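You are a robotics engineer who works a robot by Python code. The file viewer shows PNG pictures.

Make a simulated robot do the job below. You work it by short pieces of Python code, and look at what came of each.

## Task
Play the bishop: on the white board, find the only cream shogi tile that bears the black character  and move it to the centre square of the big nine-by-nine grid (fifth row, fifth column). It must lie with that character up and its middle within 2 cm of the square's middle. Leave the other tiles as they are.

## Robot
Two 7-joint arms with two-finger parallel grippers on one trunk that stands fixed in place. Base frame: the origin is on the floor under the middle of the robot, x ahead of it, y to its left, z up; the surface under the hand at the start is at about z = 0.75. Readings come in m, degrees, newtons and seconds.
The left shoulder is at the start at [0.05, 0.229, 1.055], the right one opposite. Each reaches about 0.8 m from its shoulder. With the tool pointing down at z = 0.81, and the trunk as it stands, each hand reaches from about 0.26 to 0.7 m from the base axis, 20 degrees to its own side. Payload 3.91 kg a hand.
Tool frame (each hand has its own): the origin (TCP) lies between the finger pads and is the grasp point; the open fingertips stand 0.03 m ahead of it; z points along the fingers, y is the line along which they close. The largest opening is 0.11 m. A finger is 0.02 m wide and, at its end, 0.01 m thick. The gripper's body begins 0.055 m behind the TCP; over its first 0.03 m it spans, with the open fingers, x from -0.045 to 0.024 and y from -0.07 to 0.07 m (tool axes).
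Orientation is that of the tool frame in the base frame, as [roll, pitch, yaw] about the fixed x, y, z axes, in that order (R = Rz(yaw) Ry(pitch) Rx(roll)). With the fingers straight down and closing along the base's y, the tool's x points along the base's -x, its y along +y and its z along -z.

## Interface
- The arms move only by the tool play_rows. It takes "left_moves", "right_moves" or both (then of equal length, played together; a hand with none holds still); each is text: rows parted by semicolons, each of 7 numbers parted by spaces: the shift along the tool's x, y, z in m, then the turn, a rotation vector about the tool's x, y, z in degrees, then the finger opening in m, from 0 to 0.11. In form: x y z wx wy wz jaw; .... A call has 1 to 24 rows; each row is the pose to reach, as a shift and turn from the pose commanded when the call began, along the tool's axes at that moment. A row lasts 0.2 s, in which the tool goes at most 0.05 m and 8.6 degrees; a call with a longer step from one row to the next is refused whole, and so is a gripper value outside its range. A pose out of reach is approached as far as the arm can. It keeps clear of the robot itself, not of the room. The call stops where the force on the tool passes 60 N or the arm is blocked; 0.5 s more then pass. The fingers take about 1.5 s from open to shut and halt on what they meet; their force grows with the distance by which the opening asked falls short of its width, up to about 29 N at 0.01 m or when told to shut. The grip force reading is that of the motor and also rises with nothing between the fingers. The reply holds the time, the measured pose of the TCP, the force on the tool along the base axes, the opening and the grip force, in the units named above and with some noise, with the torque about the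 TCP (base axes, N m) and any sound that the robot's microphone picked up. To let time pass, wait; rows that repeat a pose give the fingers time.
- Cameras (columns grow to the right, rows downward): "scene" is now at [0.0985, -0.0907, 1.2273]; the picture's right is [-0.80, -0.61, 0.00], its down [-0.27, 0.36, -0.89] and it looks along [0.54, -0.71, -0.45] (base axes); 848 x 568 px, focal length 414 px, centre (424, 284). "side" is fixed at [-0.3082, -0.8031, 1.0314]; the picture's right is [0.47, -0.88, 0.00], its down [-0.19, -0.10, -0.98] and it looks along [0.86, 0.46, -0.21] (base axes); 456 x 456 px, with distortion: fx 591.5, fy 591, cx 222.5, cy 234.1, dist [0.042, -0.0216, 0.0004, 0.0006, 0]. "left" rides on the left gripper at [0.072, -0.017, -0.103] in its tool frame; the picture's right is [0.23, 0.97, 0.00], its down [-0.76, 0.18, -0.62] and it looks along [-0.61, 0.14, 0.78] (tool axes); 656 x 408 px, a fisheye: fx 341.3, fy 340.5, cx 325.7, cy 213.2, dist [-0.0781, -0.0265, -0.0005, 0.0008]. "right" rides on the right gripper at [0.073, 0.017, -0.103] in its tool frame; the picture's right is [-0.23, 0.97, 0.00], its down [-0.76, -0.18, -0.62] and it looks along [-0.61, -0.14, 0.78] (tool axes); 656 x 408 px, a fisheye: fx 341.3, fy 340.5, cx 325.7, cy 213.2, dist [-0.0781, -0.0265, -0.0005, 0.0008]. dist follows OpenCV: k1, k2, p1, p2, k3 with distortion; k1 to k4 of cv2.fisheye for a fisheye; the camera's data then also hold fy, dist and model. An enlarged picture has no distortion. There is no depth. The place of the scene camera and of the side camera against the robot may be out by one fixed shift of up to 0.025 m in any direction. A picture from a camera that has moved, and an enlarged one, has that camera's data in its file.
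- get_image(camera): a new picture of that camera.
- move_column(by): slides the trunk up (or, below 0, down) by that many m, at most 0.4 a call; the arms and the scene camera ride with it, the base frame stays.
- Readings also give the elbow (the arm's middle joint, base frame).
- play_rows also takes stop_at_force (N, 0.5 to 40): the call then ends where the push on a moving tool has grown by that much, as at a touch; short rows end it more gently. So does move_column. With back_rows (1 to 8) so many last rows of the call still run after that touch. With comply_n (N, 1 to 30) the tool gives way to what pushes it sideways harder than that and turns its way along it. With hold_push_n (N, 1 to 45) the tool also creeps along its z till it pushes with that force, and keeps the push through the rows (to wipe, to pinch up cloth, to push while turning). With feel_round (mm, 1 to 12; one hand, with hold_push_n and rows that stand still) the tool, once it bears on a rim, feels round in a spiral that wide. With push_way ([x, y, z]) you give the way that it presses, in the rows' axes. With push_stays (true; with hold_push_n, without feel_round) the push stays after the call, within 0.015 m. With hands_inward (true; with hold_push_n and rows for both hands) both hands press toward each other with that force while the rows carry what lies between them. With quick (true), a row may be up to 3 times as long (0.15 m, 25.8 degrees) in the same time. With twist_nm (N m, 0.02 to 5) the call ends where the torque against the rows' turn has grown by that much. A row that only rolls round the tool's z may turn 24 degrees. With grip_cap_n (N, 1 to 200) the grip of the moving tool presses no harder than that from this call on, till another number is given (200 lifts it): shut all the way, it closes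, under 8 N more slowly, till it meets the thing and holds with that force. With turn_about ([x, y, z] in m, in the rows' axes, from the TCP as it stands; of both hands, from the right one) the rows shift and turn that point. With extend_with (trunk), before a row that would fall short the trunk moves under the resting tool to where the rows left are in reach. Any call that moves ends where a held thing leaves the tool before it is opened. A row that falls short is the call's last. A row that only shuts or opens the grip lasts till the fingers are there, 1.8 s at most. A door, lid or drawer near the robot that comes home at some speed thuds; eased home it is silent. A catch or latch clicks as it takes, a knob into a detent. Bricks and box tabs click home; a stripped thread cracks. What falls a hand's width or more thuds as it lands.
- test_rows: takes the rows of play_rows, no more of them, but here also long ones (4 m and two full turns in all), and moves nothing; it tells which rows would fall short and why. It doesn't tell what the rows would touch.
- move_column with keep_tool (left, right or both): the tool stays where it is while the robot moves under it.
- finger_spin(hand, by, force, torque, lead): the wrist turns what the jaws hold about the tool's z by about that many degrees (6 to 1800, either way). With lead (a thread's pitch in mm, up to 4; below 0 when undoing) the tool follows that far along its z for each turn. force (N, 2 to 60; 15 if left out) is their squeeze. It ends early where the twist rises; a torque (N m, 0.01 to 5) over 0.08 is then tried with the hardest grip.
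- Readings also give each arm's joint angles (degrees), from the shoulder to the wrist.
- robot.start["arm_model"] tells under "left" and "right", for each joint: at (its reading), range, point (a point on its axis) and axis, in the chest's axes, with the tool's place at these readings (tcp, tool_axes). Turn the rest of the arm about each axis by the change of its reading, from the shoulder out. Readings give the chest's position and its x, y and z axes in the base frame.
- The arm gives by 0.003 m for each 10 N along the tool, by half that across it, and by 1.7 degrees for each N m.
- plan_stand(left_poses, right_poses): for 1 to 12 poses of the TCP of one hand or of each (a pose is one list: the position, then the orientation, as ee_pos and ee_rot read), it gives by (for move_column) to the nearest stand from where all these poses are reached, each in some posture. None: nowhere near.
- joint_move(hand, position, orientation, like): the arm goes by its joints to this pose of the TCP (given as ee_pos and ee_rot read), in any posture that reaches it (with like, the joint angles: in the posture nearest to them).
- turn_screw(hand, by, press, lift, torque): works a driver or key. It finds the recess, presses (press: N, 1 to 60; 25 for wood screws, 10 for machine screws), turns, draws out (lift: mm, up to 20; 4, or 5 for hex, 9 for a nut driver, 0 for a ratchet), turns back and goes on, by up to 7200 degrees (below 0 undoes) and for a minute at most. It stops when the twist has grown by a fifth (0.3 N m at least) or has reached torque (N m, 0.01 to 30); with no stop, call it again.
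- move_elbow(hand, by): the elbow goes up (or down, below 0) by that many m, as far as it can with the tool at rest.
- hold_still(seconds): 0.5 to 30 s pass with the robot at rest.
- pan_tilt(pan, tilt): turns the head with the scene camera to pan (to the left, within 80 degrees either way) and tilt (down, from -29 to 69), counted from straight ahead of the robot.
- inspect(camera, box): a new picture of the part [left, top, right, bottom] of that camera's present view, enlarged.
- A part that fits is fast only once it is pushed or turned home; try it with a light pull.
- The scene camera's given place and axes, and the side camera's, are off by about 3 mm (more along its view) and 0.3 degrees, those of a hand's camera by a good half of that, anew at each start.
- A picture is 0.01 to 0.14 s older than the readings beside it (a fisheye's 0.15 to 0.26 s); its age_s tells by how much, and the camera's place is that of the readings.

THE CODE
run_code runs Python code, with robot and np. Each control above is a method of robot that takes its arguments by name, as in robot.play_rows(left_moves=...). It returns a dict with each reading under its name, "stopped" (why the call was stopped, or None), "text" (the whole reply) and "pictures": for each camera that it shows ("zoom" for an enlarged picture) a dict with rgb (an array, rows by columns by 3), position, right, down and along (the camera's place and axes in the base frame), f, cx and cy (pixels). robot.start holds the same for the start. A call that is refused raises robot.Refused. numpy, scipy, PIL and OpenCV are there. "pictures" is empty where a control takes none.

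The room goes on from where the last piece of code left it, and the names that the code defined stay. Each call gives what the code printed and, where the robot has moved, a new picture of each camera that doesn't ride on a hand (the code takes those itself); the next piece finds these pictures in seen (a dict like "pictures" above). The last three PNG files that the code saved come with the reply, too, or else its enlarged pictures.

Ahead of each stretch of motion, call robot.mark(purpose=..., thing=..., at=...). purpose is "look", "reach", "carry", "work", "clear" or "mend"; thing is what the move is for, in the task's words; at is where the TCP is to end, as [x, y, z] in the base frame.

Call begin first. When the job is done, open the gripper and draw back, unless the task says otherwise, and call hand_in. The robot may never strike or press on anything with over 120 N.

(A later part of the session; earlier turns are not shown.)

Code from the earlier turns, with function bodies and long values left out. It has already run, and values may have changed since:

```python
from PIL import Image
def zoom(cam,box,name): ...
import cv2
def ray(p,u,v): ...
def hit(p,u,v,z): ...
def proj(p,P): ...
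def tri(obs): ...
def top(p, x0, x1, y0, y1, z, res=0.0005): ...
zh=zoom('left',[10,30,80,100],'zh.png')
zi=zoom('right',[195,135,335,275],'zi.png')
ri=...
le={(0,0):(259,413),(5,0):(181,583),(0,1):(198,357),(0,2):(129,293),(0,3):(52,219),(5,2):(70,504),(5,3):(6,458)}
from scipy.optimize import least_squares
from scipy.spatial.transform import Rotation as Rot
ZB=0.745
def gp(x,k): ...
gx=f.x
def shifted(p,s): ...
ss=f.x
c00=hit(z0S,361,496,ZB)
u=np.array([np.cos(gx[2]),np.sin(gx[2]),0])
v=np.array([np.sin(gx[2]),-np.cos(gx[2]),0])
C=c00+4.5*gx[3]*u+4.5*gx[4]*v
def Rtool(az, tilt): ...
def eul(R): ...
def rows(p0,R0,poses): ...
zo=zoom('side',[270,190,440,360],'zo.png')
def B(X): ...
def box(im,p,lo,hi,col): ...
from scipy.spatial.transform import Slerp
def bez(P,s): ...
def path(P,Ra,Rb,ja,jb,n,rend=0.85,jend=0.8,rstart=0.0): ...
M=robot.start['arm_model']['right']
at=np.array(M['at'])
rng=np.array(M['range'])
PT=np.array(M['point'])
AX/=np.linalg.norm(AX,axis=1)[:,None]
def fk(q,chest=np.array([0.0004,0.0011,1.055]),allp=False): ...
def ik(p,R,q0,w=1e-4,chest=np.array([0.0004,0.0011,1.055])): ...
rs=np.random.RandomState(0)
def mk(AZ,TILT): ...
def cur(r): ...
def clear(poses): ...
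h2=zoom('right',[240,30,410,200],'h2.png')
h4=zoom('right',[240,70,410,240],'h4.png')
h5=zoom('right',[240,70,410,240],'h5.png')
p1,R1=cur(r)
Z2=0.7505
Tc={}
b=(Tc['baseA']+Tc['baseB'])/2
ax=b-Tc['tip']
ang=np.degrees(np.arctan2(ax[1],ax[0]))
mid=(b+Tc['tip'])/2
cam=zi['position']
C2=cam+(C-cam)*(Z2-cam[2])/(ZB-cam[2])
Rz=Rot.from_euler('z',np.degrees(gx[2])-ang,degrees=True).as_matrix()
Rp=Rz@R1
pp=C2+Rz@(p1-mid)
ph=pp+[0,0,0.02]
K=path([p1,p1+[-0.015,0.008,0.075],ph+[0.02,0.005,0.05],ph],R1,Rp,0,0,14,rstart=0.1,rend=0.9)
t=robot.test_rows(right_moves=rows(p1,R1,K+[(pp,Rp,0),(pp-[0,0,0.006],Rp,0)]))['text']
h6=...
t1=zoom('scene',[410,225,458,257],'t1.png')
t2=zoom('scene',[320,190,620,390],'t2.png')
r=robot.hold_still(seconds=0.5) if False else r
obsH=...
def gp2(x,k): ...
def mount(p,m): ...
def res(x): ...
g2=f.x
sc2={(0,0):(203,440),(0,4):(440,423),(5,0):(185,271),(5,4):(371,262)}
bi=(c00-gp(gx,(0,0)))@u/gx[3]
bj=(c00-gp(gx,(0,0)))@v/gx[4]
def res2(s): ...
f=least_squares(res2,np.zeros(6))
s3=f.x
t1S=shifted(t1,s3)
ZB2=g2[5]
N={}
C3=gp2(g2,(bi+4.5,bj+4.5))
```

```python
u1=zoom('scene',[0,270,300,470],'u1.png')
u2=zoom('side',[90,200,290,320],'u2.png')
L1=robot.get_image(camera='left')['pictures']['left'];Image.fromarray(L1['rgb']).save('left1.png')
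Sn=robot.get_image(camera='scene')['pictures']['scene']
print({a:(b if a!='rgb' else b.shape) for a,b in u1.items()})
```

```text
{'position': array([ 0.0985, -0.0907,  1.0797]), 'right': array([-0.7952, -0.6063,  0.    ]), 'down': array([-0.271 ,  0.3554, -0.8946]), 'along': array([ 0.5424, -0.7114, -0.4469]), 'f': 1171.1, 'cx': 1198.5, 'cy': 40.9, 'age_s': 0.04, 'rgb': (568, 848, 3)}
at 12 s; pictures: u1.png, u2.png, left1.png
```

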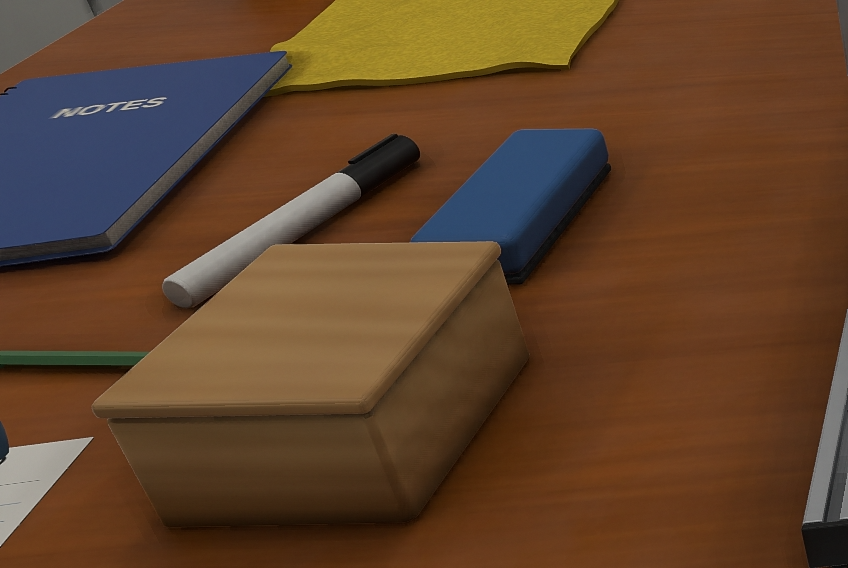

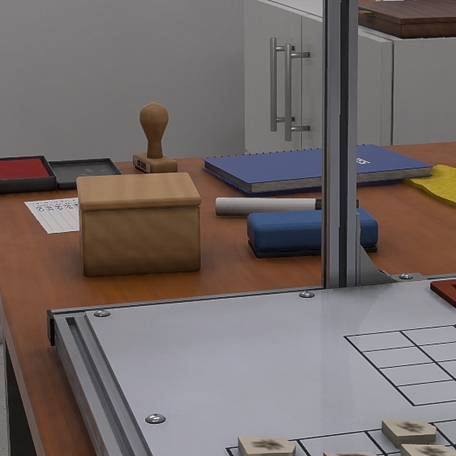

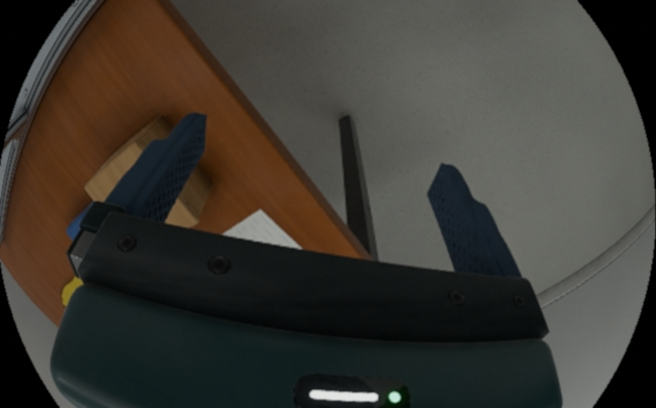

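```python
u1S=shifted(u1,s3)
sd={(5,0):(235,284),(5,4):(354,355),(4,4):(287,363),(3,4):(220,371),(2,4):(150,379),(1,4):(79,388),(0,4):(6,396),(4,0):(177,290),(3,0):(118,296),(2,0):(57,302)}
f=least_squares(lambda s:np.r_[np.concatenate([proj(shifted(zo,s),gp2(g2,k))-sd[k] for k in sd]),s[3:]/0.005],np.zeros(6));s4c=f.x;print(s4c.round(4),np.abs(f.fun).max())
u2S=shifted(u2,s4c)
for n,a,b in [('box near right bottom',(414,519),(84,277)),('box far right bottom',(528,357),(200,269)),('box top near right',(368,405),(82,205)),('box top far right',(498,244),(200,199)),('box top far left',(272,245),(188,173)),('box top near left',(93,405),(77,177)),('eraser near right bottom',(520,281),(257,258)),('eraser far right bottom',(610,170),(378,252)),('eraser far right top',(603,130),(375,220)),('marker near end',(178,293),(216,206))]:
    X,e=tri([(u1S,*a),(u2S,*b)]);print(n,X.round(3),e)
for n,a,z in [('eraser far left top',(515,130),0.745),('eraser near left top',(412,241),0.745),('marker far',(410,148),0.729)]:print(n,hit(u1S,*a,z).round(3))
Image.fromarray(top(shifted(Sn,s3),0.3,0.95,-0.9,0.05,0.735,0.001)).save('top3.png')
```

```text
[ 0.0152 -0.0141  0.0051  0.0019  0.0011  0.012 ] 2.40833270236447
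box near right bottom [ 0.533 -0.166  0.724] [0.0021, 0.0021]
box far right bottom [ 0.593 -0.236  0.723] [0.0002, 0.0002]
box top near right [ 0.532 -0.166  0.782] [0.0005, 0.0005]
box top far right [ 0.593 -0.238  0.782] [0.0007, 0.0007]
box top far left [ 0.664 -0.179  0.784] [0.0008, 0.0008]
box top near left [ 0.602 -0.107  0.785] [0.0011, 0.0011]
eraser near right bottom [ 0.648 -0.258  0.723] [0.0019, 0.0019]
eraser far right bottom [ 0.715 -0.338  0.721] [0.0006, 0.0006]
eraser far right top [ 0.709 -0.338  0.75 ] [0.0001, 0.0001]
marker near end [ 0.75  -0.153  0.733] [0.0013, 0.0013]
eraser far left top [ 0.757 -0.312  0.745]
eraser near left top [ 0.69  -0.232  0.745]
marker far [ 0.815 -0.276  0.729]
at 12 s; pictures: top3.png
```

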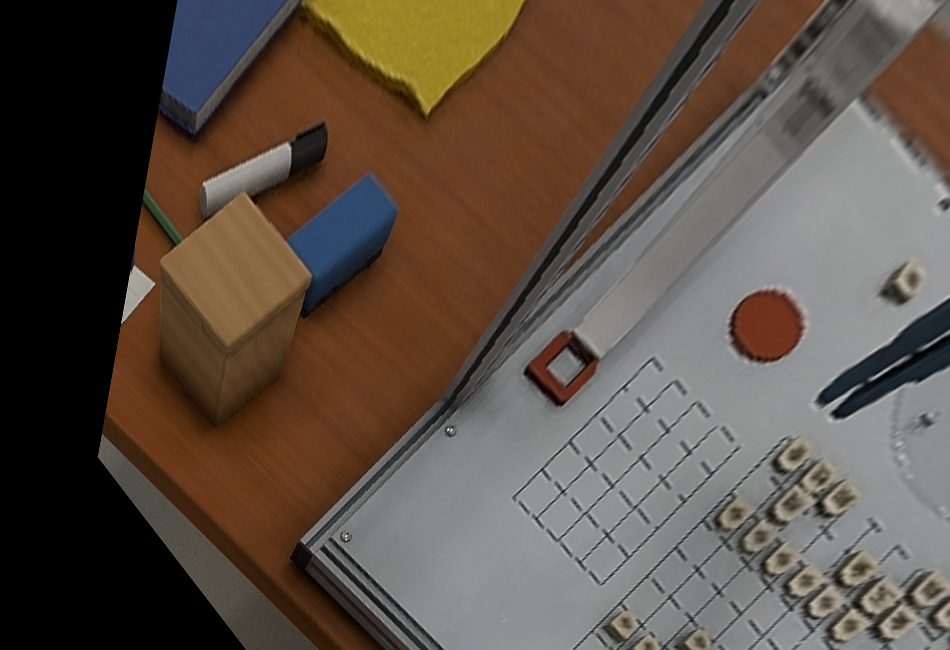

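```python
w1=zoom('side',[270,105,456,295],'w1.png')
w2=zoom('scene',[400,90,560,275],'w2.png')
p0,R0=cur(r)
def gridov(p,name,plane,sc_=2):
    im=cv2.resize(np.clip(p['rgb']*1.7,0,255).astype(np.uint8),None,fx=sc_,fy=sc_,interpolation=cv2.INTER_CUBIC)
    for z in np.arange(-0.24,0.031,0.02):
        for x in np.arange(-0.06,0.121,0.02):
            q=proj(p,p0+R0@np.array([x,0,z]))*sc_
            cv2.circle(im,tuple(int(round(t)) for t in q),2,(255,255,0) if abs(x)<1e-6 or abs(z)<1e-6 else (255,0,0),-1)
    Image.fromarray(im).save(name)
gridov(shifted(w1,s4c),'w1b.png',0)
w3=zoom('side',[0,20,330,230],'w3.png')
Image.open('w1b.png').save('w1c.png')
```

```text
at 12 s; pictures: w1b.png, w3.png, w1c.png
```

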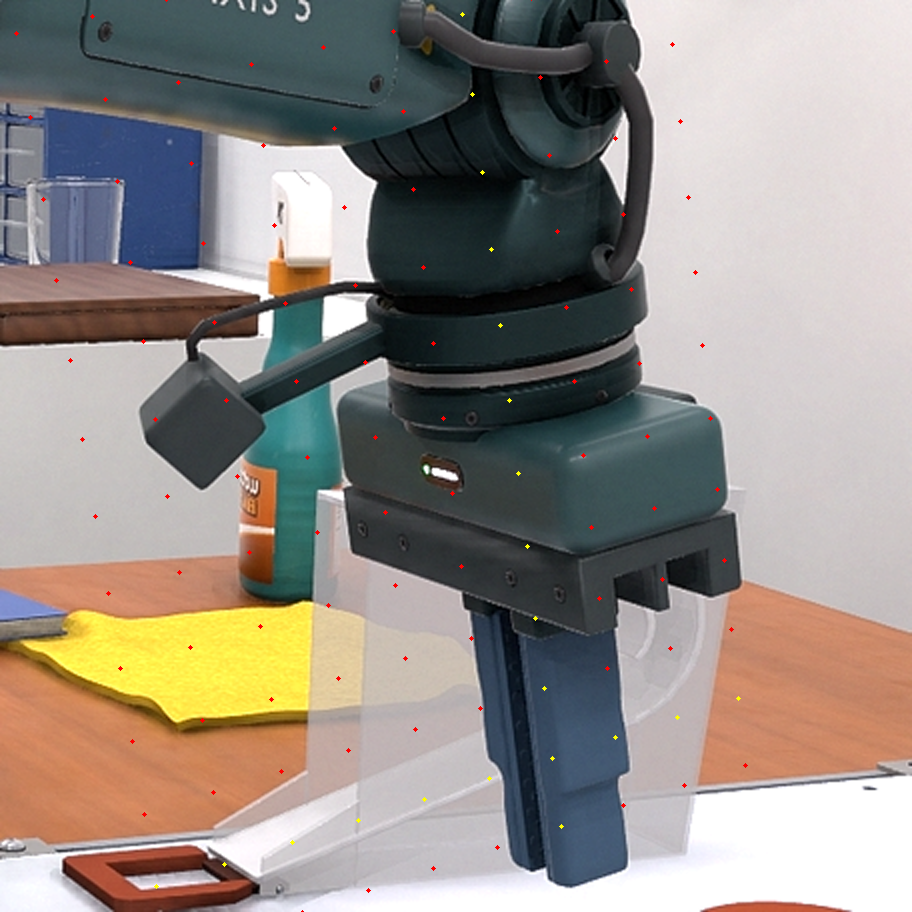

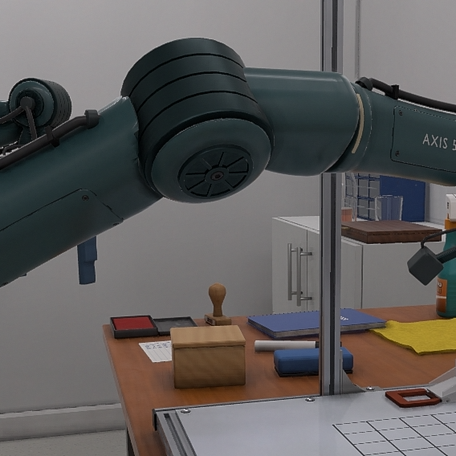

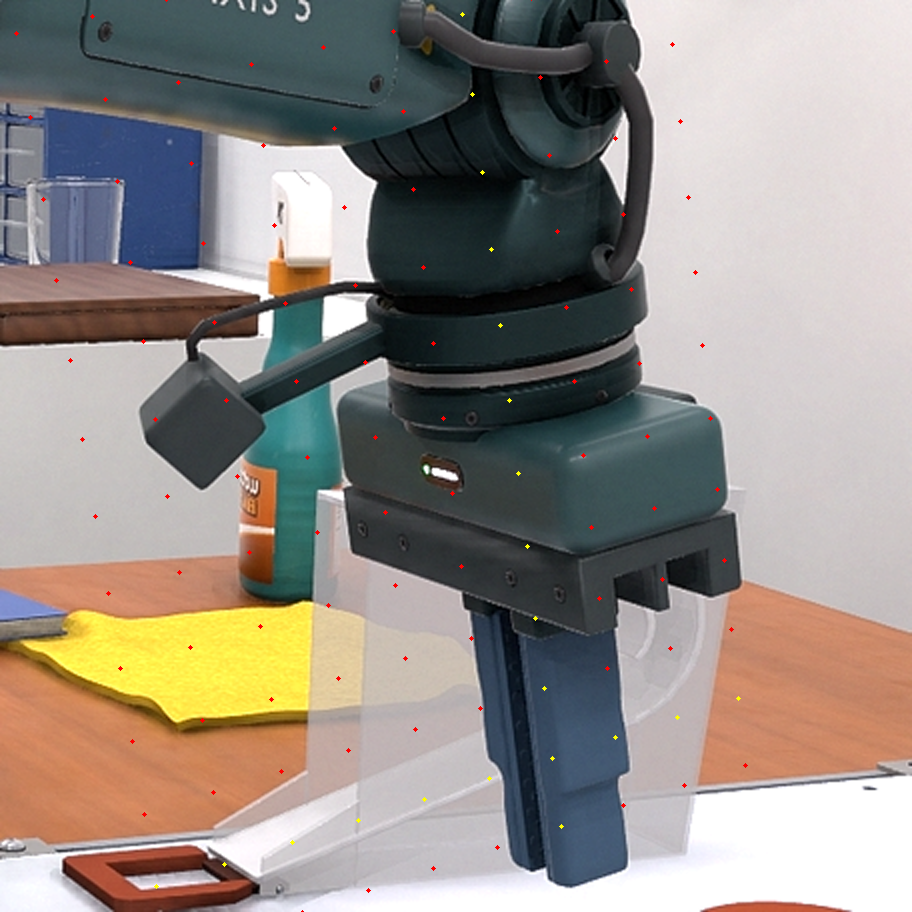

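```python
SH=np.array([0.05,-0.229,0]);er=np.array([1,-1,0])/np.sqrt(2);el=np.array([1,1,0])/np.sqrt(2)
def RL(X): d=np.array(X)-SH;return np.array([d@er,d@el,X[2]]).round(4)
def W(r_,l,z): return SH+r_*er+l*el+np.array([0,0,z])
def Rlow(head,pitch,roll=0):
    # camera on top; head: heading, pitch: below level
    Rb=np.array([[0,0,1],[0,-1,0],[1,0,0.]])
    return Rot.from_euler('z',head,degrees=True).as_matrix()@Rot.from_euler('y',pitch,degrees=True).as_matrix()@Rb@Rot.from_euler('z',roll,degrees=True).as_matrix()
CP=np.array([-0.0095,0.058,0.0285])
print({k:RL(X) for k,X in N.items()})
for a in (15,17,19,21,24):
    R=Rlow(-45+15.5,a);w=-(R@(CP+[0,0,0.19]));hw=0.757+w[2]
    bump=0.757+(R@(np.array([-0.045,0,-0.068])-CP))[2]-ZB2
    print(a,'wrist z',round(hw,3),'bump gap',round(bump,4),[round(np.sqrt(0.6105**2-(hs-hw)**2)+np.linalg.norm(w[:2]),4) for hs in (0.907,0.88,0.865,0.85)])
posts=[np.array([0.125,-0.80]),np.array([0.535,-0.385]),np.array([0.85,-0.71]),np.array([0.45,-1.125])]
def spheres(q,chest,j=0.11):
    p,R,ps=fk(q,chest,True);s=[]
    for t in np.linspace(0.3,1,5):s.append((ps[1]+t*(ps[3]-ps[1]),0.065 if t==1 else 0.05))
    for t in np.linspace(0.15,1,7):s.append((ps[3]+t*(ps[5]-ps[3]),0.052 if t==1 else 0.042))
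    for c,rr in [((0,0,-0.14),0.036),((0,0,-0.11),0.036),((0.085,0.017,-0.11),0.025),((-0.033,0,-0.082),0.016)]+[((0,y,-0.075),0.027) for y in(-0.04,0,0.04)]+[((0,sg*(j/2+0.007),z),0.011) for sg in(-1,1) for z in(-0.05,-0.02,0.02)]:
        s.append((p+R@np.array(c),rr))
    return s
def gaps(q,chest,j=0.11):
    s=spheres(q,chest,j)
    dp=min(np.linalg.norm(c[:2]-P)-rr-0.015 for c,rr in s for P in posts)
    dz=min(c[2]-rr-ZB2 for c,rr in s)
    dc=1
    for c,rr in s:
        b=RL(c);dc=min(dc,np.linalg.norm([max(0,0.58-b[0],b[0]-0.755),max(0,0.153-b[1],b[1]-0.195),max(0,b[2]-0.878)])-rr)
    return round(dp,3),round(dz,3),round(dc,3)
chest=np.array([0,0,0.9064]);qn=np.array(r['right_joint angles'])
Rh=Rlow(-35,24)
for pl in (p0+[-0.03,0.0,0.08],):
  ql,e=ik(pl,R0,qn,chest=chest);print('lift',ql.round(0),e)
  ph_=W(0.74,0.04,0.90)
  for seed in ([110,50,-130,50,-50,45,10],[95,55,-110,50,-70,45,10],[110,50,-130,50,130,-45,-160],[110,50,-130,50,130,-45,160]):
    q1,e=ik(ph_,Rh,np.array(seed,float),chest=chest);print('goal',q1.round(0),round(e,4))
    for s in np.linspace(0,1,9):
        q=ql+s*(q1-ql);p,R,ps=fk(q,chest,True);d=p-pl;dd=(ph_-pl)/np.linalg.norm(ph_-pl)
        print('  ',p.round(3),R[:,2].round(2),ps[3].round(2),gaps(q,chest),np.linalg.norm(d-dd*np.clip(d@dd,0,np.linalg.norm(ph_-pl))).round(3))
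```

```text
{'base near bottom': array([0.8133, 0.0091, 0.7486]), 'base far bottom': array([0.8368, 0.0154, 0.7486]), 'sh near bottom': array([ 0.8209, -0.0139,  0.7486]), 'base near top': array([0.8099, 0.0097, 0.7576]), 'base far top': array([0.8329, 0.0159, 0.7576]), 'sh near top': array([ 0.8215, -0.014 ,  0.7536]), 'tip': array([ 0.8316, -0.0159,  0.7533]), 'sh far top': array([ 0.8405, -0.0093,  0.7536])}
15 wrist z 0.823 bump gap -0.0009 [np.float64(0.8212), np.float64(0.8243), np.float64(0.8255), np.float64(0.8264)]
17 wrist z 0.83 bump gap 0.0026 [np.float64(0.8198), np.float64(0.8226), np.float64(0.8237), np.float64(0.8243)]
19 wrist z 0.837 bump gap 0.0062 [np.float64(0.8181), np.float64(0.8206), np.float64(0.8215), np.float64(0.822)]
21 wrist z 0.844 bump gap 0.0098 [np.float64(0.8161), np.float64(0.8182), np.float64(0.8189), np.float64(0.8193)]
24 wrist z 0.855 bump gap 0.0152 [np.float64(0.8124), np.float64(0.8141), np.float64(0.8146), np.float64(0.8146)]
lift [-20. 127.   1.  57. 128. -81.  17.] 4.668420333741442e-06
goal [ 127.   61. -146.   48.  -93.   23.   34.] 0.0002
   [ 0.425 -0.64   0.916] [ 0.15 -0.13 -0.98] [ 0.13 -0.47  1.08] (np.float64(0.191), np.float64(0.137), np.float64(0.11)) 0.0
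   [ 0.315 -0.802  0.915] [ 0.09 -0.54 -0.84] [ 0.07 -0.5   1.05] (np.float64(0.11), np.float64(0.123), np.float64(0.291)) 0.195
   [ 0.232 -0.898  0.886] [-0.02 -0.79 -0.62] [ 0.04 -0.52  1.01] (np.float64(0.038), np.float64(0.082), np.float64(0.365)) 0.323
   [ 0.228 -0.939  0.842] [ 0.04 -0.92 -0.4 ] [ 0.03 -0.54  0.95] (np.float64(0.003), np.float64(0.029), np.float64(0.369)) 0.365
   [ 0.308 -0.929  0.804] [ 0.29 -0.93 -0.23] [ 0.05 -0.54  0.91] (np.float64(0.047), np.float64(-0.016), np.float64(0.333)) 0.33
   [ 0.433 -0.868  0.786] [ 0.62 -0.77 -0.16] [ 0.09 -0.54  0.89] (np.float64(0.124), np.float64(-0.038), np.float64(0.266)) 0.236
   [ 0.542 -0.78   0.791] [ 0.84 -0.5  -0.21] [ 0.14 -0.53  0.9 ] (np.float64(0.179), np.float64(-0.03), np.float64(0.154)) 0.135
   [ 0.601 -0.718  0.82 ] [ 0.86 -0.36 -0.35] [ 0.17 -0.51  0.94] (np.float64(0.176), np.float64(0.018), np.float64(0.041)) 0.08
   [ 0.602 -0.724  0.9  ] [ 0.75 -0.52 -0.41] [ 0.19 -0.49  0.99] (np.float64(0.174), np.float64(0.132), np.float64(0.04)) 0.0
goal [ 112.   66. -112.   48. -109.   32.   30.] 0.0001
   [ 0.425 -0.64   0.916] [ 0.15 -0.13 -0.98] [ 0.13 -0.47  1.08] (np.float64(0.191), np.float64(0.137), np.float64(0.11)) 0.0
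   [ 0.335 -0.798  0.934] [ 0.13 -0.58 -0.8 ] [ 0.08 -0.5   1.06] (np.float64(0.129), np.float64(0.141), np.float64(0.279)) 0.182
   [ 0.263 -0.896  0.936] [ 0.07 -0.85 -0.53] [ 0.04 -0.52  1.02] (np.float64(0.055), np.float64(0.133), np.float64(0.358)) 0.303
   [ 0.255 -0.94   0.921] [ 0.14 -0.96 -0.25] [ 0.03 -0.53  0.97] (np.float64(0.023), np.float64(0.11), np.float64(0.366)) 0.345
   [ 0.319 -0.934  0.896] [ 0.37 -0.92 -0.07] [ 0.04 -0.54  0.93] (np.float64(0.061), np.float64(0.077), np.float64(0.342)) 0.311
   [ 0.424 -0.879  0.869] [ 0.67 -0.74 -0.02] [ 0.07 -0.54  0.9 ] (np.float64(0.103), np.float64(0.046), np.float64(0.29)) 0.22
   [ 0.523 -0.798  0.847] [ 0.87 -0.48 -0.13] [ 0.11 -0.53  0.9 ] (np.float64(0.155), np.float64(0.029), np.float64(0.178)) 0.115
   [ 0.584 -0.735  0.848] [ 0.87 -0.36 -0.32] [ 0.15 -0.52  0.91] (np.float64(0.192), np.float64(0.047), np.float64(0.064)) 0.056
   [ 0.602 -0.724  0.9  ] [ 0.75 -0.52 -0.41] [ 0.18 -0.51  0.95] (np.float64(0.174), np.float64(0.121), np.float64(0.04)) 0.0
goal [ 127.   61. -146.   48.   87.  -23. -146.] 0.0002
   [ 0.425 -0.64   0.916] [ 0.15 -0.13 -0.98] [ 0.13 -0.47  1.08] (np.float64(0.191), np.float64(0.137), np.float64(0.11)) 0.0
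   [ 0.343 -0.738  0.893] [ 0.23 -0.21 -0.95] [ 0.07 -0.5   1.05] (np.float64(0.134), np.float64(0.112), np.float64(0.234)) 0.13
   [ 0.286 -0.794  0.826] [ 0.27 -0.24 -0.93] [ 0.04 -0.52  1.01] (np.float64(0.054), np.float64(0.04), np.float64(0.318)) 0.225
   [ 0.278 -0.81   0.742] [ 0.3  -0.24 -0.92] [ 0.03 -0.54  0.95] (np.float64(0.014), np.float64(-0.049), np.float64(0.346)) 0.284
   [ 0.318 -0.799  0.676] [ 0.34 -0.24 -0.91] [ 0.05 -0.54  0.91] (np.float64(0.035), np.float64(-0.123), np.float64(0.327)) 0.307
   [ 0.393 -0.774  0.651] [ 0.41 -0.27 -0.87] [ 0.09 -0.54  0.89] (np.float64(0.117), np.float64(-0.156), np.float64(0.255)) 0.294
   [ 0.48  -0.75   0.681] [ 0.51 -0.34 -0.79] [ 0.14 -0.53  0.9 ] (np.float64(0.179), np.float64(-0.13), np.float64(0.17)) 0.239
   [ 0.558 -0.732  0.766] [ 0.64 -0.43 -0.64] [ 0.17 -0.51  0.94] (np.float64(0.207), np.float64(-0.033), np.float64(0.081)) 0.139
   [ 0.602 -0.724  0.9  ] [ 0.75 -0.52 -0.41] [ 0.19 -0.49  0.99] (np.float64(0.174), np.float64(0.132), np.float64(0.04)) 0.0
goal [ 123.   59. -146.   38.  130.  -24.  171.] 0.1661
   [ 0.425 -0.64   0.916] [ 0.15 -0.13 -0.98] [ 0.13 -0.47  1.08] (np.float64(0.191), np.float64(0.137), np.float64(0.11)) 0.0
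   [ 0.351 -0.731  0.894] [ 0.29 -0.14 -0.95] [ 0.07 -0.5   1.05] (np.float64(0.13), np.float64(0.101), np.float64(0.23)) 0.119
   [ 0.301 -0.782  0.829] [ 0.38 -0.14 -0.91] [ 0.04 -0.52  1.  ] (np.float64(0.045), np.float64(0.026), np.float64(0.294)) 0.207
   [ 0.297 -0.798  0.749] [ 0.46 -0.11 -0.88] [ 0.03 -0.54  0.95] (np.float64(0.021), np.float64(-0.054), np.float64(0.302)) 0.263
   [ 0.337 -0.786  0.684] [ 0.52 -0.09 -0.85] [ 0.05 -0.54  0.91] (np.float64(0.051), np.float64(-0.113), np.float64(0.282)) 0.288
   [ 0.408 -0.762  0.657] [ 0.58 -0.1  -0.81] [ 0.09 -0.54  0.89] (np.float64(0.107), np.float64(-0.132), np.float64(0.222)) 0.281
   [ 0.49  -0.739  0.682] [ 0.65 -0.15 -0.75] [ 0.14 -0.53  0.9 ] (np.float64(0.166), np.float64(-0.1), np.float64(0.138)) 0.233
   [ 0.563 -0.728  0.764] [ 0.73 -0.25 -0.63] [ 0.18 -0.51  0.93] (np.float64(0.213), np.float64(-0.012), np.float64(0.071)) 0.14
   [ 0.605 -0.729  0.9  ] [ 0.81 -0.39 -0.44] [ 0.2  -0.49  0.99] (np.float64(0.177), np.float64(0.13), np.float64(0.041)) 0.006
at 12 s; pictures: none, as the robot has not moved
```

```python
import itertools
def corners(xs,ys,zs): return [np.array(c) for c in itertools.product(xs,ys,zs)]
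body=corners((-0.024,0.024),(-0.057,0.057),(-0.054,-0.1))+corners((-0.045,),(-0.027,0.027),(-0.066,-0.1))+corners((-0.0125,0.0125),(-0.071,0.071),(-0.044,-0.056))+corners((-0.011,0.011),(-0.069,0.069),(0.006,))+corners((-0.01,0.01),(-0.065,-0.055),(0.03,))+corners((0.06,0.11),(-0.005,0.04),(-0.085,-0.13))
body+=[np.array([0.037*np.cos(t),0.037*np.sin(t),z]) for t in np.linspace(0,2*np.pi,16) for z in(-0.11,-0.16)]
body=np.array(body)
def contact(R):
    # lowest point of the +y fingertip, edges rounded by 2.5 mm
    cs=np.array(corners((-0.0075,0.0075),(0.0575,0.0625),(0.0275,)));k=np.argmin(cs@R[2]);return cs[k]-0.0025*R[2]
def pose_for(pitch,roll):
    R=Rlow(0,pitch,roll);c=contact(R);w=R@(c+[0,0,0.19]);head=-45-np.degrees(np.arctan2(w[1],w[0]))
    R=Rlow(head,pitch,roll);return R,c,head
for roll in (0,15,25,35,45,60,75,90):
    for pitch in np.arange(2,25,1.):
        R,c,head=pose_for(pitch,roll)
        g=0.757-ZB2+((body-c)@R[2]).min()
        if g>0.008:
            w=R@(c+[0,0,0.19]);hw=0.757-w[2]
            print(roll,pitch,'head',round(head,1),'gap',round(g,4),'wrist z',round(hw,3),[float(round(np.sqrt(0.6105**2-(hs-hw)**2)+np.linalg.norm(w[:2]),4)) for hs in (0.907,0.88,0.865,0.85)],R[:,0].round(2));break
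```

```text
15 15.0 head -29.0 gap 0.009 wrist z 0.838 [0.8189, 0.8213, 0.8221, 0.8226] [ 0.09 -0.35  0.93]
25 10.0 head -30.6 gap 0.0084 wrist z 0.83 [0.8208, 0.8236, 0.8247, 0.8254] [-0.08 -0.44  0.89]
35 10.0 head -32.2 gap 0.0081 wrist z 0.839 [0.8188, 0.8212, 0.8221, 0.8225] [-0.19 -0.56  0.81]
45 11.0 head -34.2 gap 0.008 wrist z 0.85 [0.8155, 0.8175, 0.818, 0.8182] [-0.29 -0.66  0.69]
60 12.0 head -38.0 gap 0.0081 wrist z 0.861 [0.811, 0.8124, 0.8127, 0.8126] [-0.45 -0.75  0.49]
75 12.0 head -42.4 gap 0.0083 wrist z 0.866 [0.8091, 0.8103, 0.8105, 0.8103] [-0.61 -0.75  0.25]
90 10.0 head -47.1 gap 0.0082 wrist z 0.859 [0.8121, 0.8136, 0.8139, 0.8139] [-0.73 -0.68  0.  ]
at 12 s; pictures: none, as the robot has not moved
```

```python
import time
Rt,ct,head_t=pose_for(10,25)
tgt=W(0.8225,0.003,0.757)
pt=tgt-Rt@ct
print('touch TCP',pt.round(4),eul(Rt).round(1))
def axrot(ax,a):
    K=np.array([[0,-ax[2],ax[1]],[ax[2],0,-ax[0]],[-ax[1],ax[0],0]]);return np.eye(3)+np.sin(a)*K+(1-np.cos(a))*K@K
TA=np.array(M['tool_axes']).T;TC=np.array(M['tcp'])
def fk(q,chest=np.array([0,0,0.9064]),allp=False):
    R=np.eye(3);t=np.zeros(3);ps=[]
    for i in range(7):
        ps.append(R@PT[i]+t+chest)
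        Ri=axrot(AX[i],np.radians(q[i]-at[i]))
        t=t+R@(PT[i]-Ri@PT[i]);R=R@Ri
    p=R@TC+t+chest;Rt=R@TA
    return (p,Rt,ps) if allp else (p,Rt)
# does the planner get there by rows alone?
D=np.array([0,0,0.04])
for nm,via in (('direct',p0+[0,0,0.08]),('near',np.array([0.36,-0.55,0.92])),('right',np.array([0.30,-0.68,0.88]))):
    Rv=R0@Rot.from_euler('z',-80,degrees=True).as_matrix();Rv2=R0@Rot.from_euler('z',-155,degrees=True).as_matrix()
    print(nm,robot.test_rows(right_moves=rows(p0,R0,[((p0+via)/2,Rv,0.11),(via,Rv2,0.11),(pt+D+[-0.03,0.03,0.06],Rt,0.11),(pt+D,Rt,0.11)]))['text'])
print(robot.plan_stand(right_poses=[[*pt,*eul(Rt)]])['text'])
ch2=np.array([0,0,0.866])
for j3 in(-146,-130,-110,-90):
    q,e=ik(pt,Rt,np.array([90,45,j3,15,100,-20,-120.]),chest=ch2);print(q.round(0),round(e,4),gaps(q,ch2))
```

```text
touch TCP [ 0.6426 -0.7516  0.797 ] [-112.6  -63.2 -100.2]
direct right hand would fall short: row 4 (row 4: joint 1 at its end (1 is at the shoulder); short by 0.046 m and 0.0 degrees; another posture of the arm reaches the last pose; with extend_with the robot looks for a place from which the rows are in reach)
near right hand would fall short: row 4 (row 4: joint 1 at its end (1 is at the shoulder); short by 0.046 m and 0.0 degrees; another posture of the arm reaches the last pose; with extend_with the robot looks for a place from which the rows are in reach)
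right right hand would fall short: row 4 (row 4: joint 7 at its end (1 is at the shoulder); short by 0.008 m and 0.0 degrees; another posture of the arm reaches the last pose; with extend_with the robot looks for a place from which the rows are in reach)
by: None
[  80.   54.  -70.   21.   93.   -9. -171.] 0.0162 (np.float64(0.132), np.float64(0.008), np.float64(0.042))
[  80.   54.  -70.   21.   92.  -10. -171.] 0.0161 (np.float64(0.132), np.float64(0.008), np.float64(0.042))
[  80.   54.  -69.   21.   91.  -10. -171.] 0.0161 (np.float64(0.132), np.float64(0.008), np.float64(0.042))
[  80.   54.  -68.   21.   91.  -10. -171.] 0.0161 (np.float64(0.132), np.float64(0.008), np.float64(0.042))
at 12 s; pictures: scene, side
```

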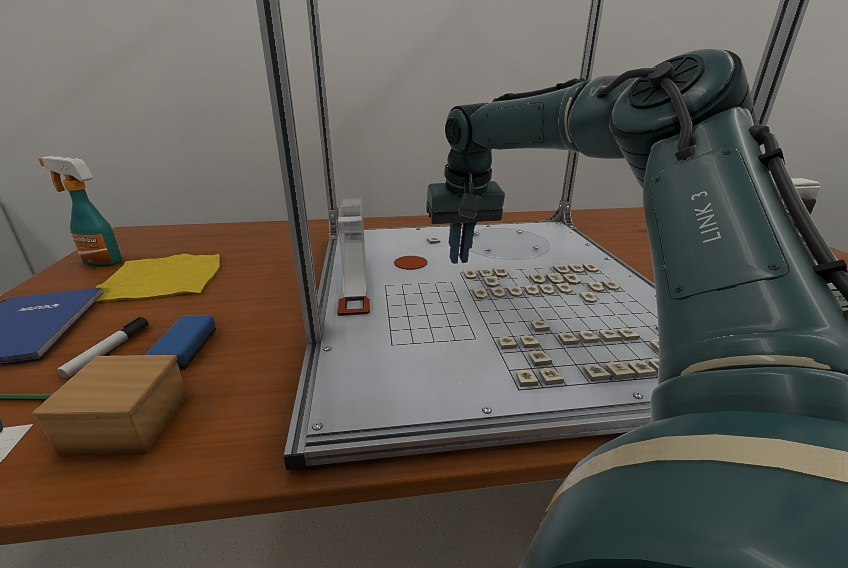

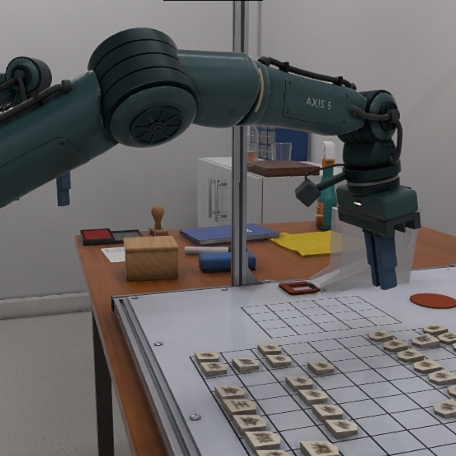

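```python
def ik3(p,R,q0,j3,chest):
    def f(q):
        a,b=fk(q,chest);return np.r_[(a-p)*10,Rot.from_matrix(b@R.T).as_rotvec(),0.002*(q[2]-j3)]
    s=least_squares(f,np.clip(q0,rng[:,0]+1.1,rng[:,1]-1.1),bounds=(rng[:,0]+1,rng[:,1]-1));return s.x,np.linalg.norm(s.fun[:6])
for nm,(p,R) in (('touch',(pt,Rt)),('hover',(pt-0.03*er+[0,0,0.04],Rt)),('mid',(W(0.68,0.03,0.79),Rlow(-35,35,15))),('end',(W(0.6,0.03,0.785),Rlow(-45,75,0)))):
  for j3 in(-135,-90,135):
    out=[]
    for w in ((-30,20,0),(150,-20,150),(100,-20,-150),(-150,-20,150),(60,20,0),(-120,-20,-150)):
        q,e=ik3(p,R,np.array([90,45,j3,20,*w],float),j3,ch2)
        if e<0.002 and abs(q[2]-j3)<3 and not any(np.abs(q-o_).max()<8 for o_ in out):out.append(q);print(nm,q.round(0),fk(q,ch2,True)[2][3].round(2))
```

```text
touch [  94.   51. -135.   19.   37.    7.  -63.] [ 0.25 -0.46  0.87]
touch [  94.   51. -135.   19. -143.   -7.  118.] [ 0.25 -0.46  0.87]
touch [ 85.  54. -90.  19. -50.   8. -13.] [ 0.25 -0.47  0.85]
touch [ 85.  54. -90.  19. 130.  -8. 168.] [ 0.25 -0.47  0.85]
touch [ 94.  38. 135.  19. 132.  20. -68.] [ 0.28 -0.43  0.87]
touch [ 94.  39. 135.  19. -48. -20. 112.] [ 0.28 -0.43  0.87]
hover [ 113.   63. -135.   46. -152.    7.  113.] [ 0.2  -0.5   0.91]
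hover [ 113.   63. -135.   46.   28.   -7.  -67.] [ 0.2  -0.5   0.91]
hover [  91.   67.  -90.   46. -131.   14.   67.] [ 0.19 -0.51  0.87]
hover [  91.   67.  -90.   46.   49.  -14. -113.] [ 0.19 -0.51  0.87]
hover [113.  31. 135.  46. 139.  27. -89.] [ 0.29 -0.4   0.95]
hover [113.  31. 135.  46. -41. -27.  92.] [ 0.29 -0.4   0.95]
mid [ 128.   75. -135.   68. -111.   39.   56.] [ 0.13 -0.52  0.91]
mid [ 128.   75. -135.   68.   69.  -39. -124.] [ 0.13 -0.52  0.91]
mid [  95.   78.  -90.   68. -119.   46.   51.] [ 0.13 -0.53  0.87]
mid [  95.   78.  -90.   68.   60.  -46. -129.] [ 0.13 -0.53  0.87]
mid [128.  25. 135.  68.  91.  21. -63.] [ 0.28 -0.37  1.03]
mid [128.  25. 135.  68. -89. -21. 117.] [ 0.28 -0.37  1.03]
end [ 129.   63. -135.   54.  -79.   79.   30.] [ 0.18 -0.5   0.95]
end [ 129.   63. -135.   54.  101.  -79. -150.] [ 0.18 -0.5   0.95]
end [ 104.   68.  -90.   54. -101.   91.   30.] [ 0.18 -0.51  0.9 ]
end [ 104.   68.  -90.   54.   79.  -91. -150.] [ 0.18 -0.51  0.9 ]
end [129.  24. 135.  54.  25.  60.  -8.] [ 0.27 -0.37  1.03]
end [ 128.   24.  134.   54. -153.  -60.  171.] [ 0.28 -0.37  1.03]
at 12 s; pictures: none, as the robot has not moved
```

```python
chest=np.array([0,0,0.9064])
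def evalseg(qa,qb,n=13,ch=chest):
    P=[];G=[]
    for s in np.linspace(0,1,n):
        q=qa+s*(qb-qa);P.append(fk(q,ch)[0]);G.append(gaps(q,ch))
    P=np.array(P);G=np.array(G);L=np.linalg.norm(np.diff(P,axis=0),axis=1).sum()
    d=P-P[0];e=P[-1]-P[0];t=np.clip(d@e/(e@e),0,1);dev=np.linalg.norm(d-np.outer(t,e),axis=1).max()
    return L,dev,min(P[0,2],P[-1,2])-P[:,2].min(),G.min(0),P
phov=pt-0.035*er+[0,0,0.09]   # before the trunk sinks by 0.04
QB=[]
for j3 in(-135,-115,-95):
    q,e=ik3(phov,Rt,np.array([100,65,j3,45,40,-10,-90.]),j3,chest);QB.append(q);print(q.round(0),round(e,4),gaps(q,chest))
def ikstep(q,p,R,n=6):
    pa,Ra=fk(q,chest);sl=Slerp([0,1],Rot.from_matrix([Ra,R]))
    for i in range(1,n+3):
        s=min(1,i/n);pp_=pa+s*(p-pa);RR=sl(s).as_matrix()
        a,b,ps=fk(q,chest,True)
        Rr=np.eye(3);J=np.zeros((6,7))
        for k in range(7):
            ax=Rr@AX[k];J[:3,k]=np.cross(ax,a-ps[k]);J[3:,k]=ax;Rr=Rr@axrot(AX[k],np.radians(q[k]-at[k]))
        q=q+np.degrees(J.T@np.linalg.solve(J@J.T+1e-5*np.eye(6),np.r_[pp_-a,Rot.from_matrix(RR@b.T).as_rotvec()]))
    return q
def cost(x,qb,show=False):
    pa=x[:3];Ra=Rot.from_rotvec(x[3:6]).as_matrix()@R0
    qa=ikstep(qn,pa,Ra)
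    L,dev,sink,g,P=evalseg(qa,qb,9 if not show else 21)
    c=L+np.linalg.norm(pa-p0)+0.03*np.linalg.norm(x[3:6])+20*(max(0,dev-0.13)+max(0,sink-0.02)+max(0,0.08-g[0])+max(0,0.06-g[1])+max(0,0.04-g[2]))+0.1*np.maximum(0,np.maximum(rng[:,0]+8-qa,qa-rng[:,1]+8)).sum()+10*np.linalg.norm(fk(qa,chest)[0]-pa)
    if show:print(pa.round(3),np.degrees(x[3:6]).round(0),Ra[:,2].round(2),qa.round(0),'L',round(L,3),'dev',round(dev,3),'sink',round(sink,3),g,'cost',round(c,3))
    return c
best=[]
for qb in QB:
    mu=np.array([0.38,-0.55,0.93,0,0,0]);sg=np.array([0.06,0.06,0.05,0.4,0.4,0.6]);t0=time.time()
    for it in range(14):
        X=mu+sg*rs.randn(40,6);cs=np.array([cost(x,qb) for x in X]);E=X[np.argsort(cs)[:8]];mu=E.mean(0);sg=0.5*sg+0.6*E.std(0)
    cost(E[0],qb,True);best.append(E[0])
```

```text
[ 116.   65. -135.   49.   33.   -9.  -74.] 0.0 (np.float64(0.158), np.float64(0.098), np.float64(0.043))
[ 106.   67. -115.   49.   44.  -12.  -96.] 0.0 (np.float64(0.158), np.float64(0.098), np.float64(0.043))
[  95.   69.  -95.   49.   47.  -15. -110.] 0.0 (np.float64(0.158), np.float64(0.098), np.float64(0.043))
[ 0.29  -0.465  1.103] [-49. -80.  81.] [0.9  0.44 0.04] [110. 119. -60. 111. 141. -53. -67.] L 0.49 dev 0.03 sink 0.011 [0.153 0.058 0.043] cost 0.954
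[ 0.412 -0.636  1.005] [-34. -81.  38.] [0.99 0.04 0.12] [109. 110. -87.  91. 145. -26. -60.] L 0.272 dev 0.037 sink 0.006 [0.118 0.06  0.043] cost 0.497
[ 0.441 -0.607  0.932] [-13. -81.  19.] [ 1.   -0.03  0.03] [107. 111. -97. 100. 136. -12. -28.] L 0.22 dev 0.012 sink 0.0 [0.154 0.064 0.043] cost 0.368
at 12 s; pictures: none, as the robot has not moved
```

```python
def simrows(q,poses,ch=chest,show=False,j=0.11):
    global chest
    old=chest;chest=ch;G=[]
    for p,R,jj in poses:
        q=ikstep(q,p,R,2);g=gaps(q,ch,max(jj,0.02));G.append(g)
        if show:print(p.round(3),R[:,2].round(2),q.round(0),fk(q,ch,True)[2][3].round(2),[float(x) for x in g])
    chest=old
    return q,np.min(G,0)
print(np.degrees(Rot.from_matrix(R0.T@Rt).magnitude()),Rot.from_matrix(R0.T@Rt).as_rotvec(degrees=True))
def spinpath(P,spin,n,ja=0.012,jb=0.11,pitch_end=0.7,Rend=Rt):
    # swing the fingers up while spinning about them
    Rsw=Rend@Rot.from_euler('z',-spin,degrees=True).as_matrix()
    base=path(P,R0,Rsw,ja,jb,n,rend=pitch_end,rstart=0.03)
    out=[]
    for i,(p,R,j) in enumerate(base):
        t=(i+1)/n;e=0.6*t+0.4*(3*t*t-2*t**3)
        out.append((p,R@Rot.from_euler('z',spin*e,degrees=True).as_matrix(),j))
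    return out,Rsw
# pure swing from R0 to Rt's z
ax=np.cross(R0[:,2],Rt[:,2]);ang=np.arcsin(np.linalg.norm(ax));Rs=Rot.from_rotvec(ax/np.linalg.norm(ax)*np.arccos(R0[:,2]@Rt[:,2])).as_matrix()@R0
sp=Rot.from_matrix(Rs.T@Rt).as_rotvec(degrees=True)[2];print('spin',sp)
for spin in (sp,sp+360 if sp<0 else sp-360):
  for via in (np.array([0.44,-0.61,0.92]),np.array([0.48,-0.64,0.90])):
    Kp,_=spinpath([p0,p0+[0,0.01,0.07],via],spin,22,pitch_end=0.9)
    print(spin,via,robot.test_rows(right_moves=rows(p0,R0,Kp+[(phov,Rt,0.11),(pt+[0,0,0.04],Rt,0.11)]))['text'])
    q,g=simrows(qn,Kp);print('   ',q.round(0),g)
```

```text
167.46603135826 [  89.79376285  -31.90384369 -137.71019051]
spin -164.7866818491963
-164.7866818491963 [ 0.44 -0.61  0.92] every row is in reach
    [ 26. 122. -42. 113.   8. -32. -42.] [0.16  0.059 0.099]
-164.7866818491963 [ 0.48 -0.64  0.9 ] every row is in reach
    [ 17. 114. -34. 102.   8. -29. -45.] [0.169 0.058 0.08 ]
195.2133181508037 [ 0.44 -0.61  0.92] right hand would fall short: row 15, 16, 17, 18, 19, 20 (row 15: joint 1, 7 at its end (1 is at the shoulder); short by 0.004 m and 6.0 degrees; another posture of the arm reaches the last pose; with extend_with the robot looks for a place from which the rows are in reach)
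    [  8. 136. -40. 113. 170.  32. 173.] [0.127 0.058 0.08 ]
195.2133181508037 [ 0.48 -0.64  0.9 ] right hand would fall short: row 24 (row 24: joint 7 at its end (1 is at the shoulder); short by 0.005 m and 0.0 degrees; another posture of the arm reaches the last pose; with extend_with the robot looks for a place from which the rows are in reach)
    [ -1. 129. -32. 102. 169.  30. 172.] [0.128 0.058 0.069]
at 12 s; pictures: scene, side
```

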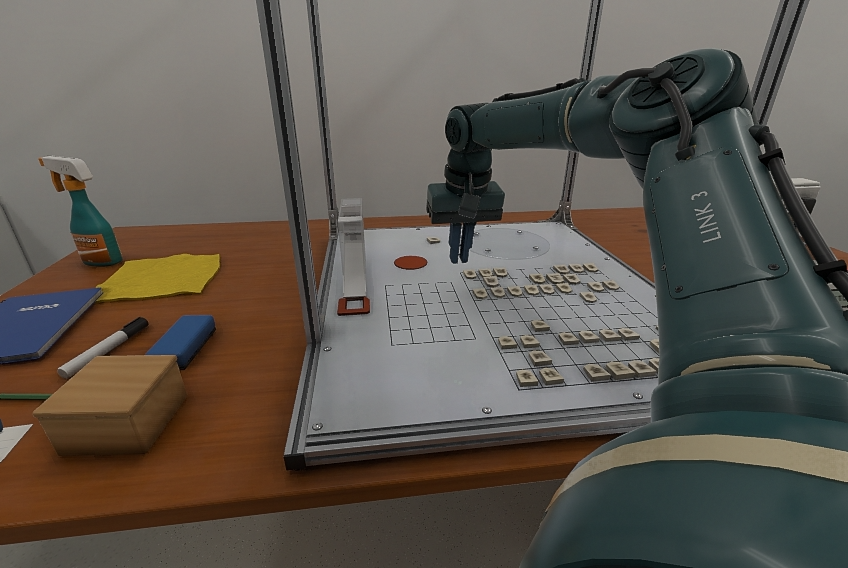

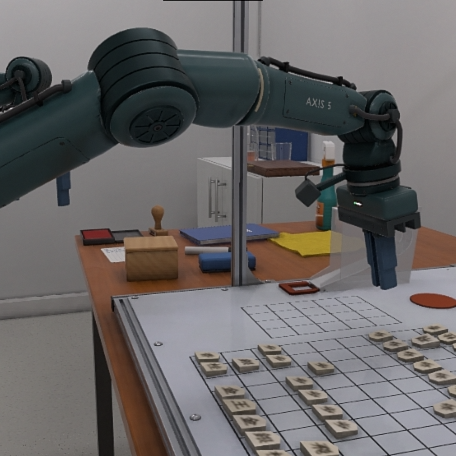

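```python
via=np.array([0.47,-0.63,0.915])
Kp,_=spinpath([p0,p0+[0,0.01,0.07],via],sp,26,pitch_end=1.0)
steps=[np.degrees(Rot.from_matrix(a[1].T@b[1]).magnitude()) for a,b in zip([(p0,R0)]+Kp[:-1],Kp)];print(np.round(steps,1))
q,g=simrows(qn,Kp);print(q.round(0),g)
if max(steps)<8.55:
    robot.mark(purpose='mend',thing='the bishop tile (角) that slipped to the far side of the board',at=[float(x) for x in pt])
    r=robot.play_rows(right_moves=rows(p0,R0,Kp[:15]));print(r['stopped'],r['right_joint angles'],r['right_elbow'],r['right_ee_pos'])
    if r['stopped'] is None and r['right_elbow'][2]>0.95:
        r=robot.play_rows(right_moves=rows(Kp[14][0],Kp[14][1],Kp[15:]));print(r['text'])
        Image.fromarray(robot.get_image(camera='right')['pictures']['right']['rgb']).save('h7.png')
```

```text
[4.1 4.7 5.5 6.  6.5 6.9 7.3 7.6 7.9 8.1 8.3 8.4 8.4 8.4 8.4 8.3 8.1 7.9
 7.6 7.3 6.9 6.5 6.  5.5 4.9 4.2]
[ 24. 114. -36. 105.  13. -30. -52.] [0.163 0.058 0.088]
None [11.4, 118.6, -22.6, 95.3, 81.2, -35.7, -41.0] [0.0399, -0.508, 1.0493] [0.4598, -0.6321, 0.8843]
clock: 17.6
left_ee_pos: [0.481, -0.0191, 0.8941]
left_ee_rot: [-180.0, 0.0, 180.0]
left_contact_force: [-0.7, -0.4, -0.6]
left_moment: [0.0, 0.01, -0.01]
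left_finger_gap: 0.1102
left_gripper_force: 0.1
left_joint angles: [101.7, 4.1, -72.9, 68.5, -85.2, 110.7, -112.9]
left_elbow: [0.3528, 0.2324, 0.9774]
right_ee_pos: [0.4714, -0.63, 0.9135]
right_ee_rot: [-112.2, -63.2, -100.8]
right_contact_force: [-0.2, 0.9, -0.5]
right_moment: [-0.01, -0.06, -0.01]
right_finger_gap: 0.11
right_gripper_force: 0.0
right_joint angles: [22.6, 114.3, -35.8, 105.0, 12.0, -30.8, -50.4]
right_elbow: [0.0177, -0.5162, 1.0247]
right joints allow a turn about the tool's z of: [260.0, -200.0]
trunk travel left (down, up): [-0.128, 0.375]
chest position: [-0.0005, 0.0002, 0.9073]
chest axes: [[1.0, 0.0, -0.0001], [0.0, 1.0, 0.0003], [0.0001, -0.0003, 1.0]]
head pan, tilt: [-52.7, 26.6]
at 18 s; pictures: scene, side, h7.png
```

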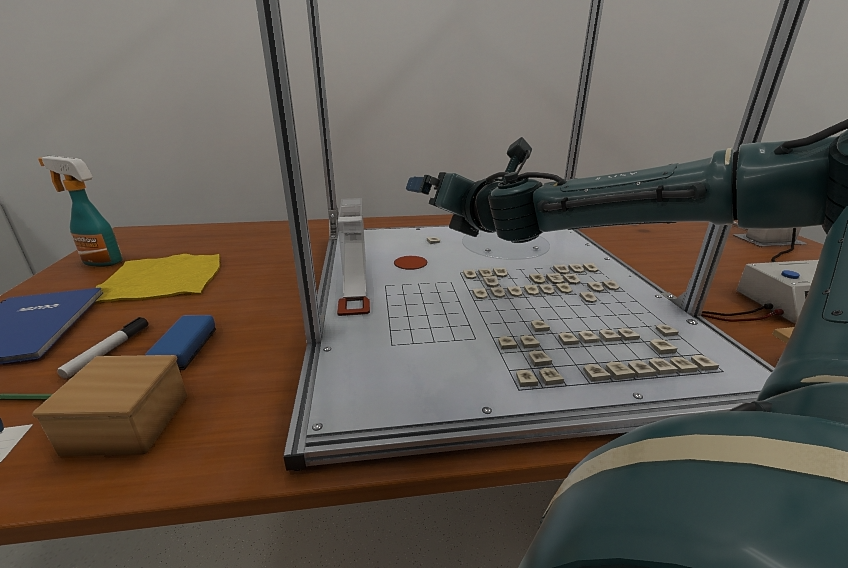

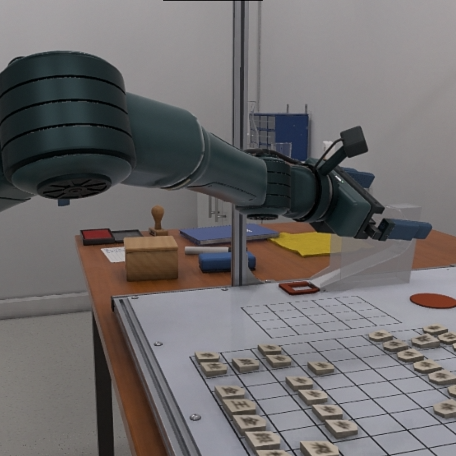

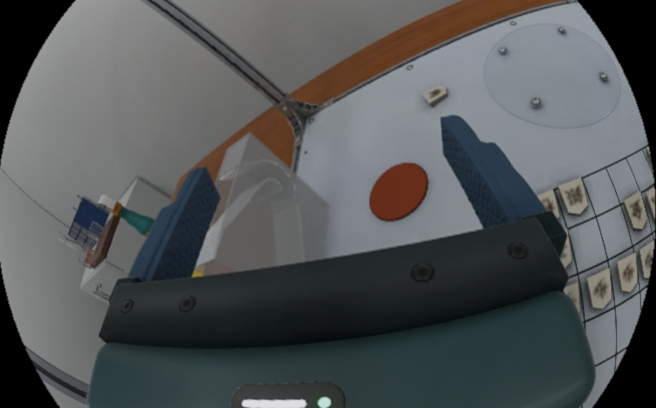

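```python
h8=zoom('right',[410,72,460,122],'h8.png')
p2,R2=cur(r);q2=np.array(r['right_joint angles'])
v1=zoom('scene',[395,130,560,250],'v1.png');v1S=shifted(v1,s3)
p0s,R0s=p0,R0;p0,R0=p2,R2
im=np.clip(v1['rgb']*1.7,0,255).astype(np.uint8)
box(im,v1S,(-0.045,-0.027,-0.1),(-0.022,0.027,-0.066),(255,0,0));box(im,v1S,(-0.024,-0.057,-0.1),(0.024,0.057,-0.054),(255,255,0))
Image.fromarray(im).save('v1b.png')
v2=zoom('side',[300,120,440,260],'v2.png');v2S=shifted(v2,s4c)
im=np.clip(v2['rgb']*1.7,0,255).astype(np.uint8)
box(im,v2S,(-0.045,-0.027,-0.1),(-0.022,0.027,-0.066),(255,0,0));box(im,v2S,(-0.024,-0.057,-0.1),(0.024,0.057,-0.054),(255,255,0));box(im,v2S,(-0.01,0.055,0),(0.01,0.065,0.03),(0,255,0))
Image.fromarray(cv2.resize(im,None,fx=2,fy=2,interpolation=cv2.INTER_CUBIC)).save('v2b.png')
im=h8['rgb'].copy()
for n,X in N.items():
    q=proj(mount(h8,g2[6:]),X);print(n,q.round(0));cv2.circle(im,tuple(int(round(t)) for t in q),3,(255,0,0),-1)
Image.fromarray(im).save('h8b.png')
Kq=path([p2,(p2+phov)/2,phov],R2,Rt,0.11,0.11,8)
q,g=simrows(q2,Kq+[(pt+[0,0,0.06]-0.01*er,Rt,0.11),(pt+[0,0,0.04],Rt,0.11)],show=True)
```

```text
base near bottom [298. 484.]
base far bottom [242. 406.]
sh near bottom [449. 376.]
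base near top [272. 458.]
base far top [216. 382.]
sh near top [436. 347.]
tip [440. 300.]
sh far top [387. 286.]
[ 0.482 -0.637  0.912] [ 0.85 -0.5  -0.17] [ 20. 112. -32. 102.  13. -30. -52.] [ 0.03 -0.52  1.01] [0.165, 0.123, 0.083]
[ 0.499 -0.648  0.908] [ 0.85 -0.5  -0.17] [ 14. 109. -26.  97.  15. -29. -56.] [ 0.05 -0.52  1.  ] [0.169, 0.12, 0.078]
[ 0.521 -0.663  0.905] [ 0.85 -0.5  -0.17] [  3. 106. -14.  90.  17. -27. -61.] [ 0.07 -0.53  0.99] [0.176, 0.116, 0.072]
[ 0.545 -0.678  0.9  ] [ 0.85 -0.5  -0.17] [-16. 105.   4.  82.  18. -23. -62.] [ 0.09 -0.53  0.98] [0.182, 0.111, 0.064]
[ 0.569 -0.694  0.896] [ 0.85 -0.5  -0.17] [-32. 109.  15.  73.  16. -19. -56.] [ 0.12 -0.52  0.99] [0.182, 0.107, 0.057]
[ 0.59  -0.709  0.892] [ 0.85 -0.5  -0.17] [-44. 113.  22.  63.  14. -14. -50.] [ 0.15 -0.51  0.99] [0.185, 0.103, 0.051]
[ 0.607 -0.72   0.889] [ 0.85 -0.5  -0.17] [-53. 116.  28.  55.  13. -10. -46.] [ 0.18 -0.5   0.98] [0.169, 0.1, 0.045]
[ 0.618 -0.727  0.887] [ 0.85 -0.5  -0.17] [-59. 119.  31.  49.  13.  -7. -45.] [ 0.19 -0.5   0.97] [0.158, 0.098, 0.043]
[ 0.636 -0.745  0.857] [ 0.85 -0.5  -0.17] [-78. 123.  49.  32.   7.   0. -42.] [ 0.23 -0.48  0.93] [0.139, 0.068, 0.042]
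[ 0.643 -0.752  0.837] [ 0.85 -0.5  -0.17] [-89. 127.  61.  19.   6.   6. -44.] [ 0.25 -0.47  0.9 ] [0.132, 0.048, 0.042]
at 18 s; pictures: v2.png, v2b.png, h8b.png
```

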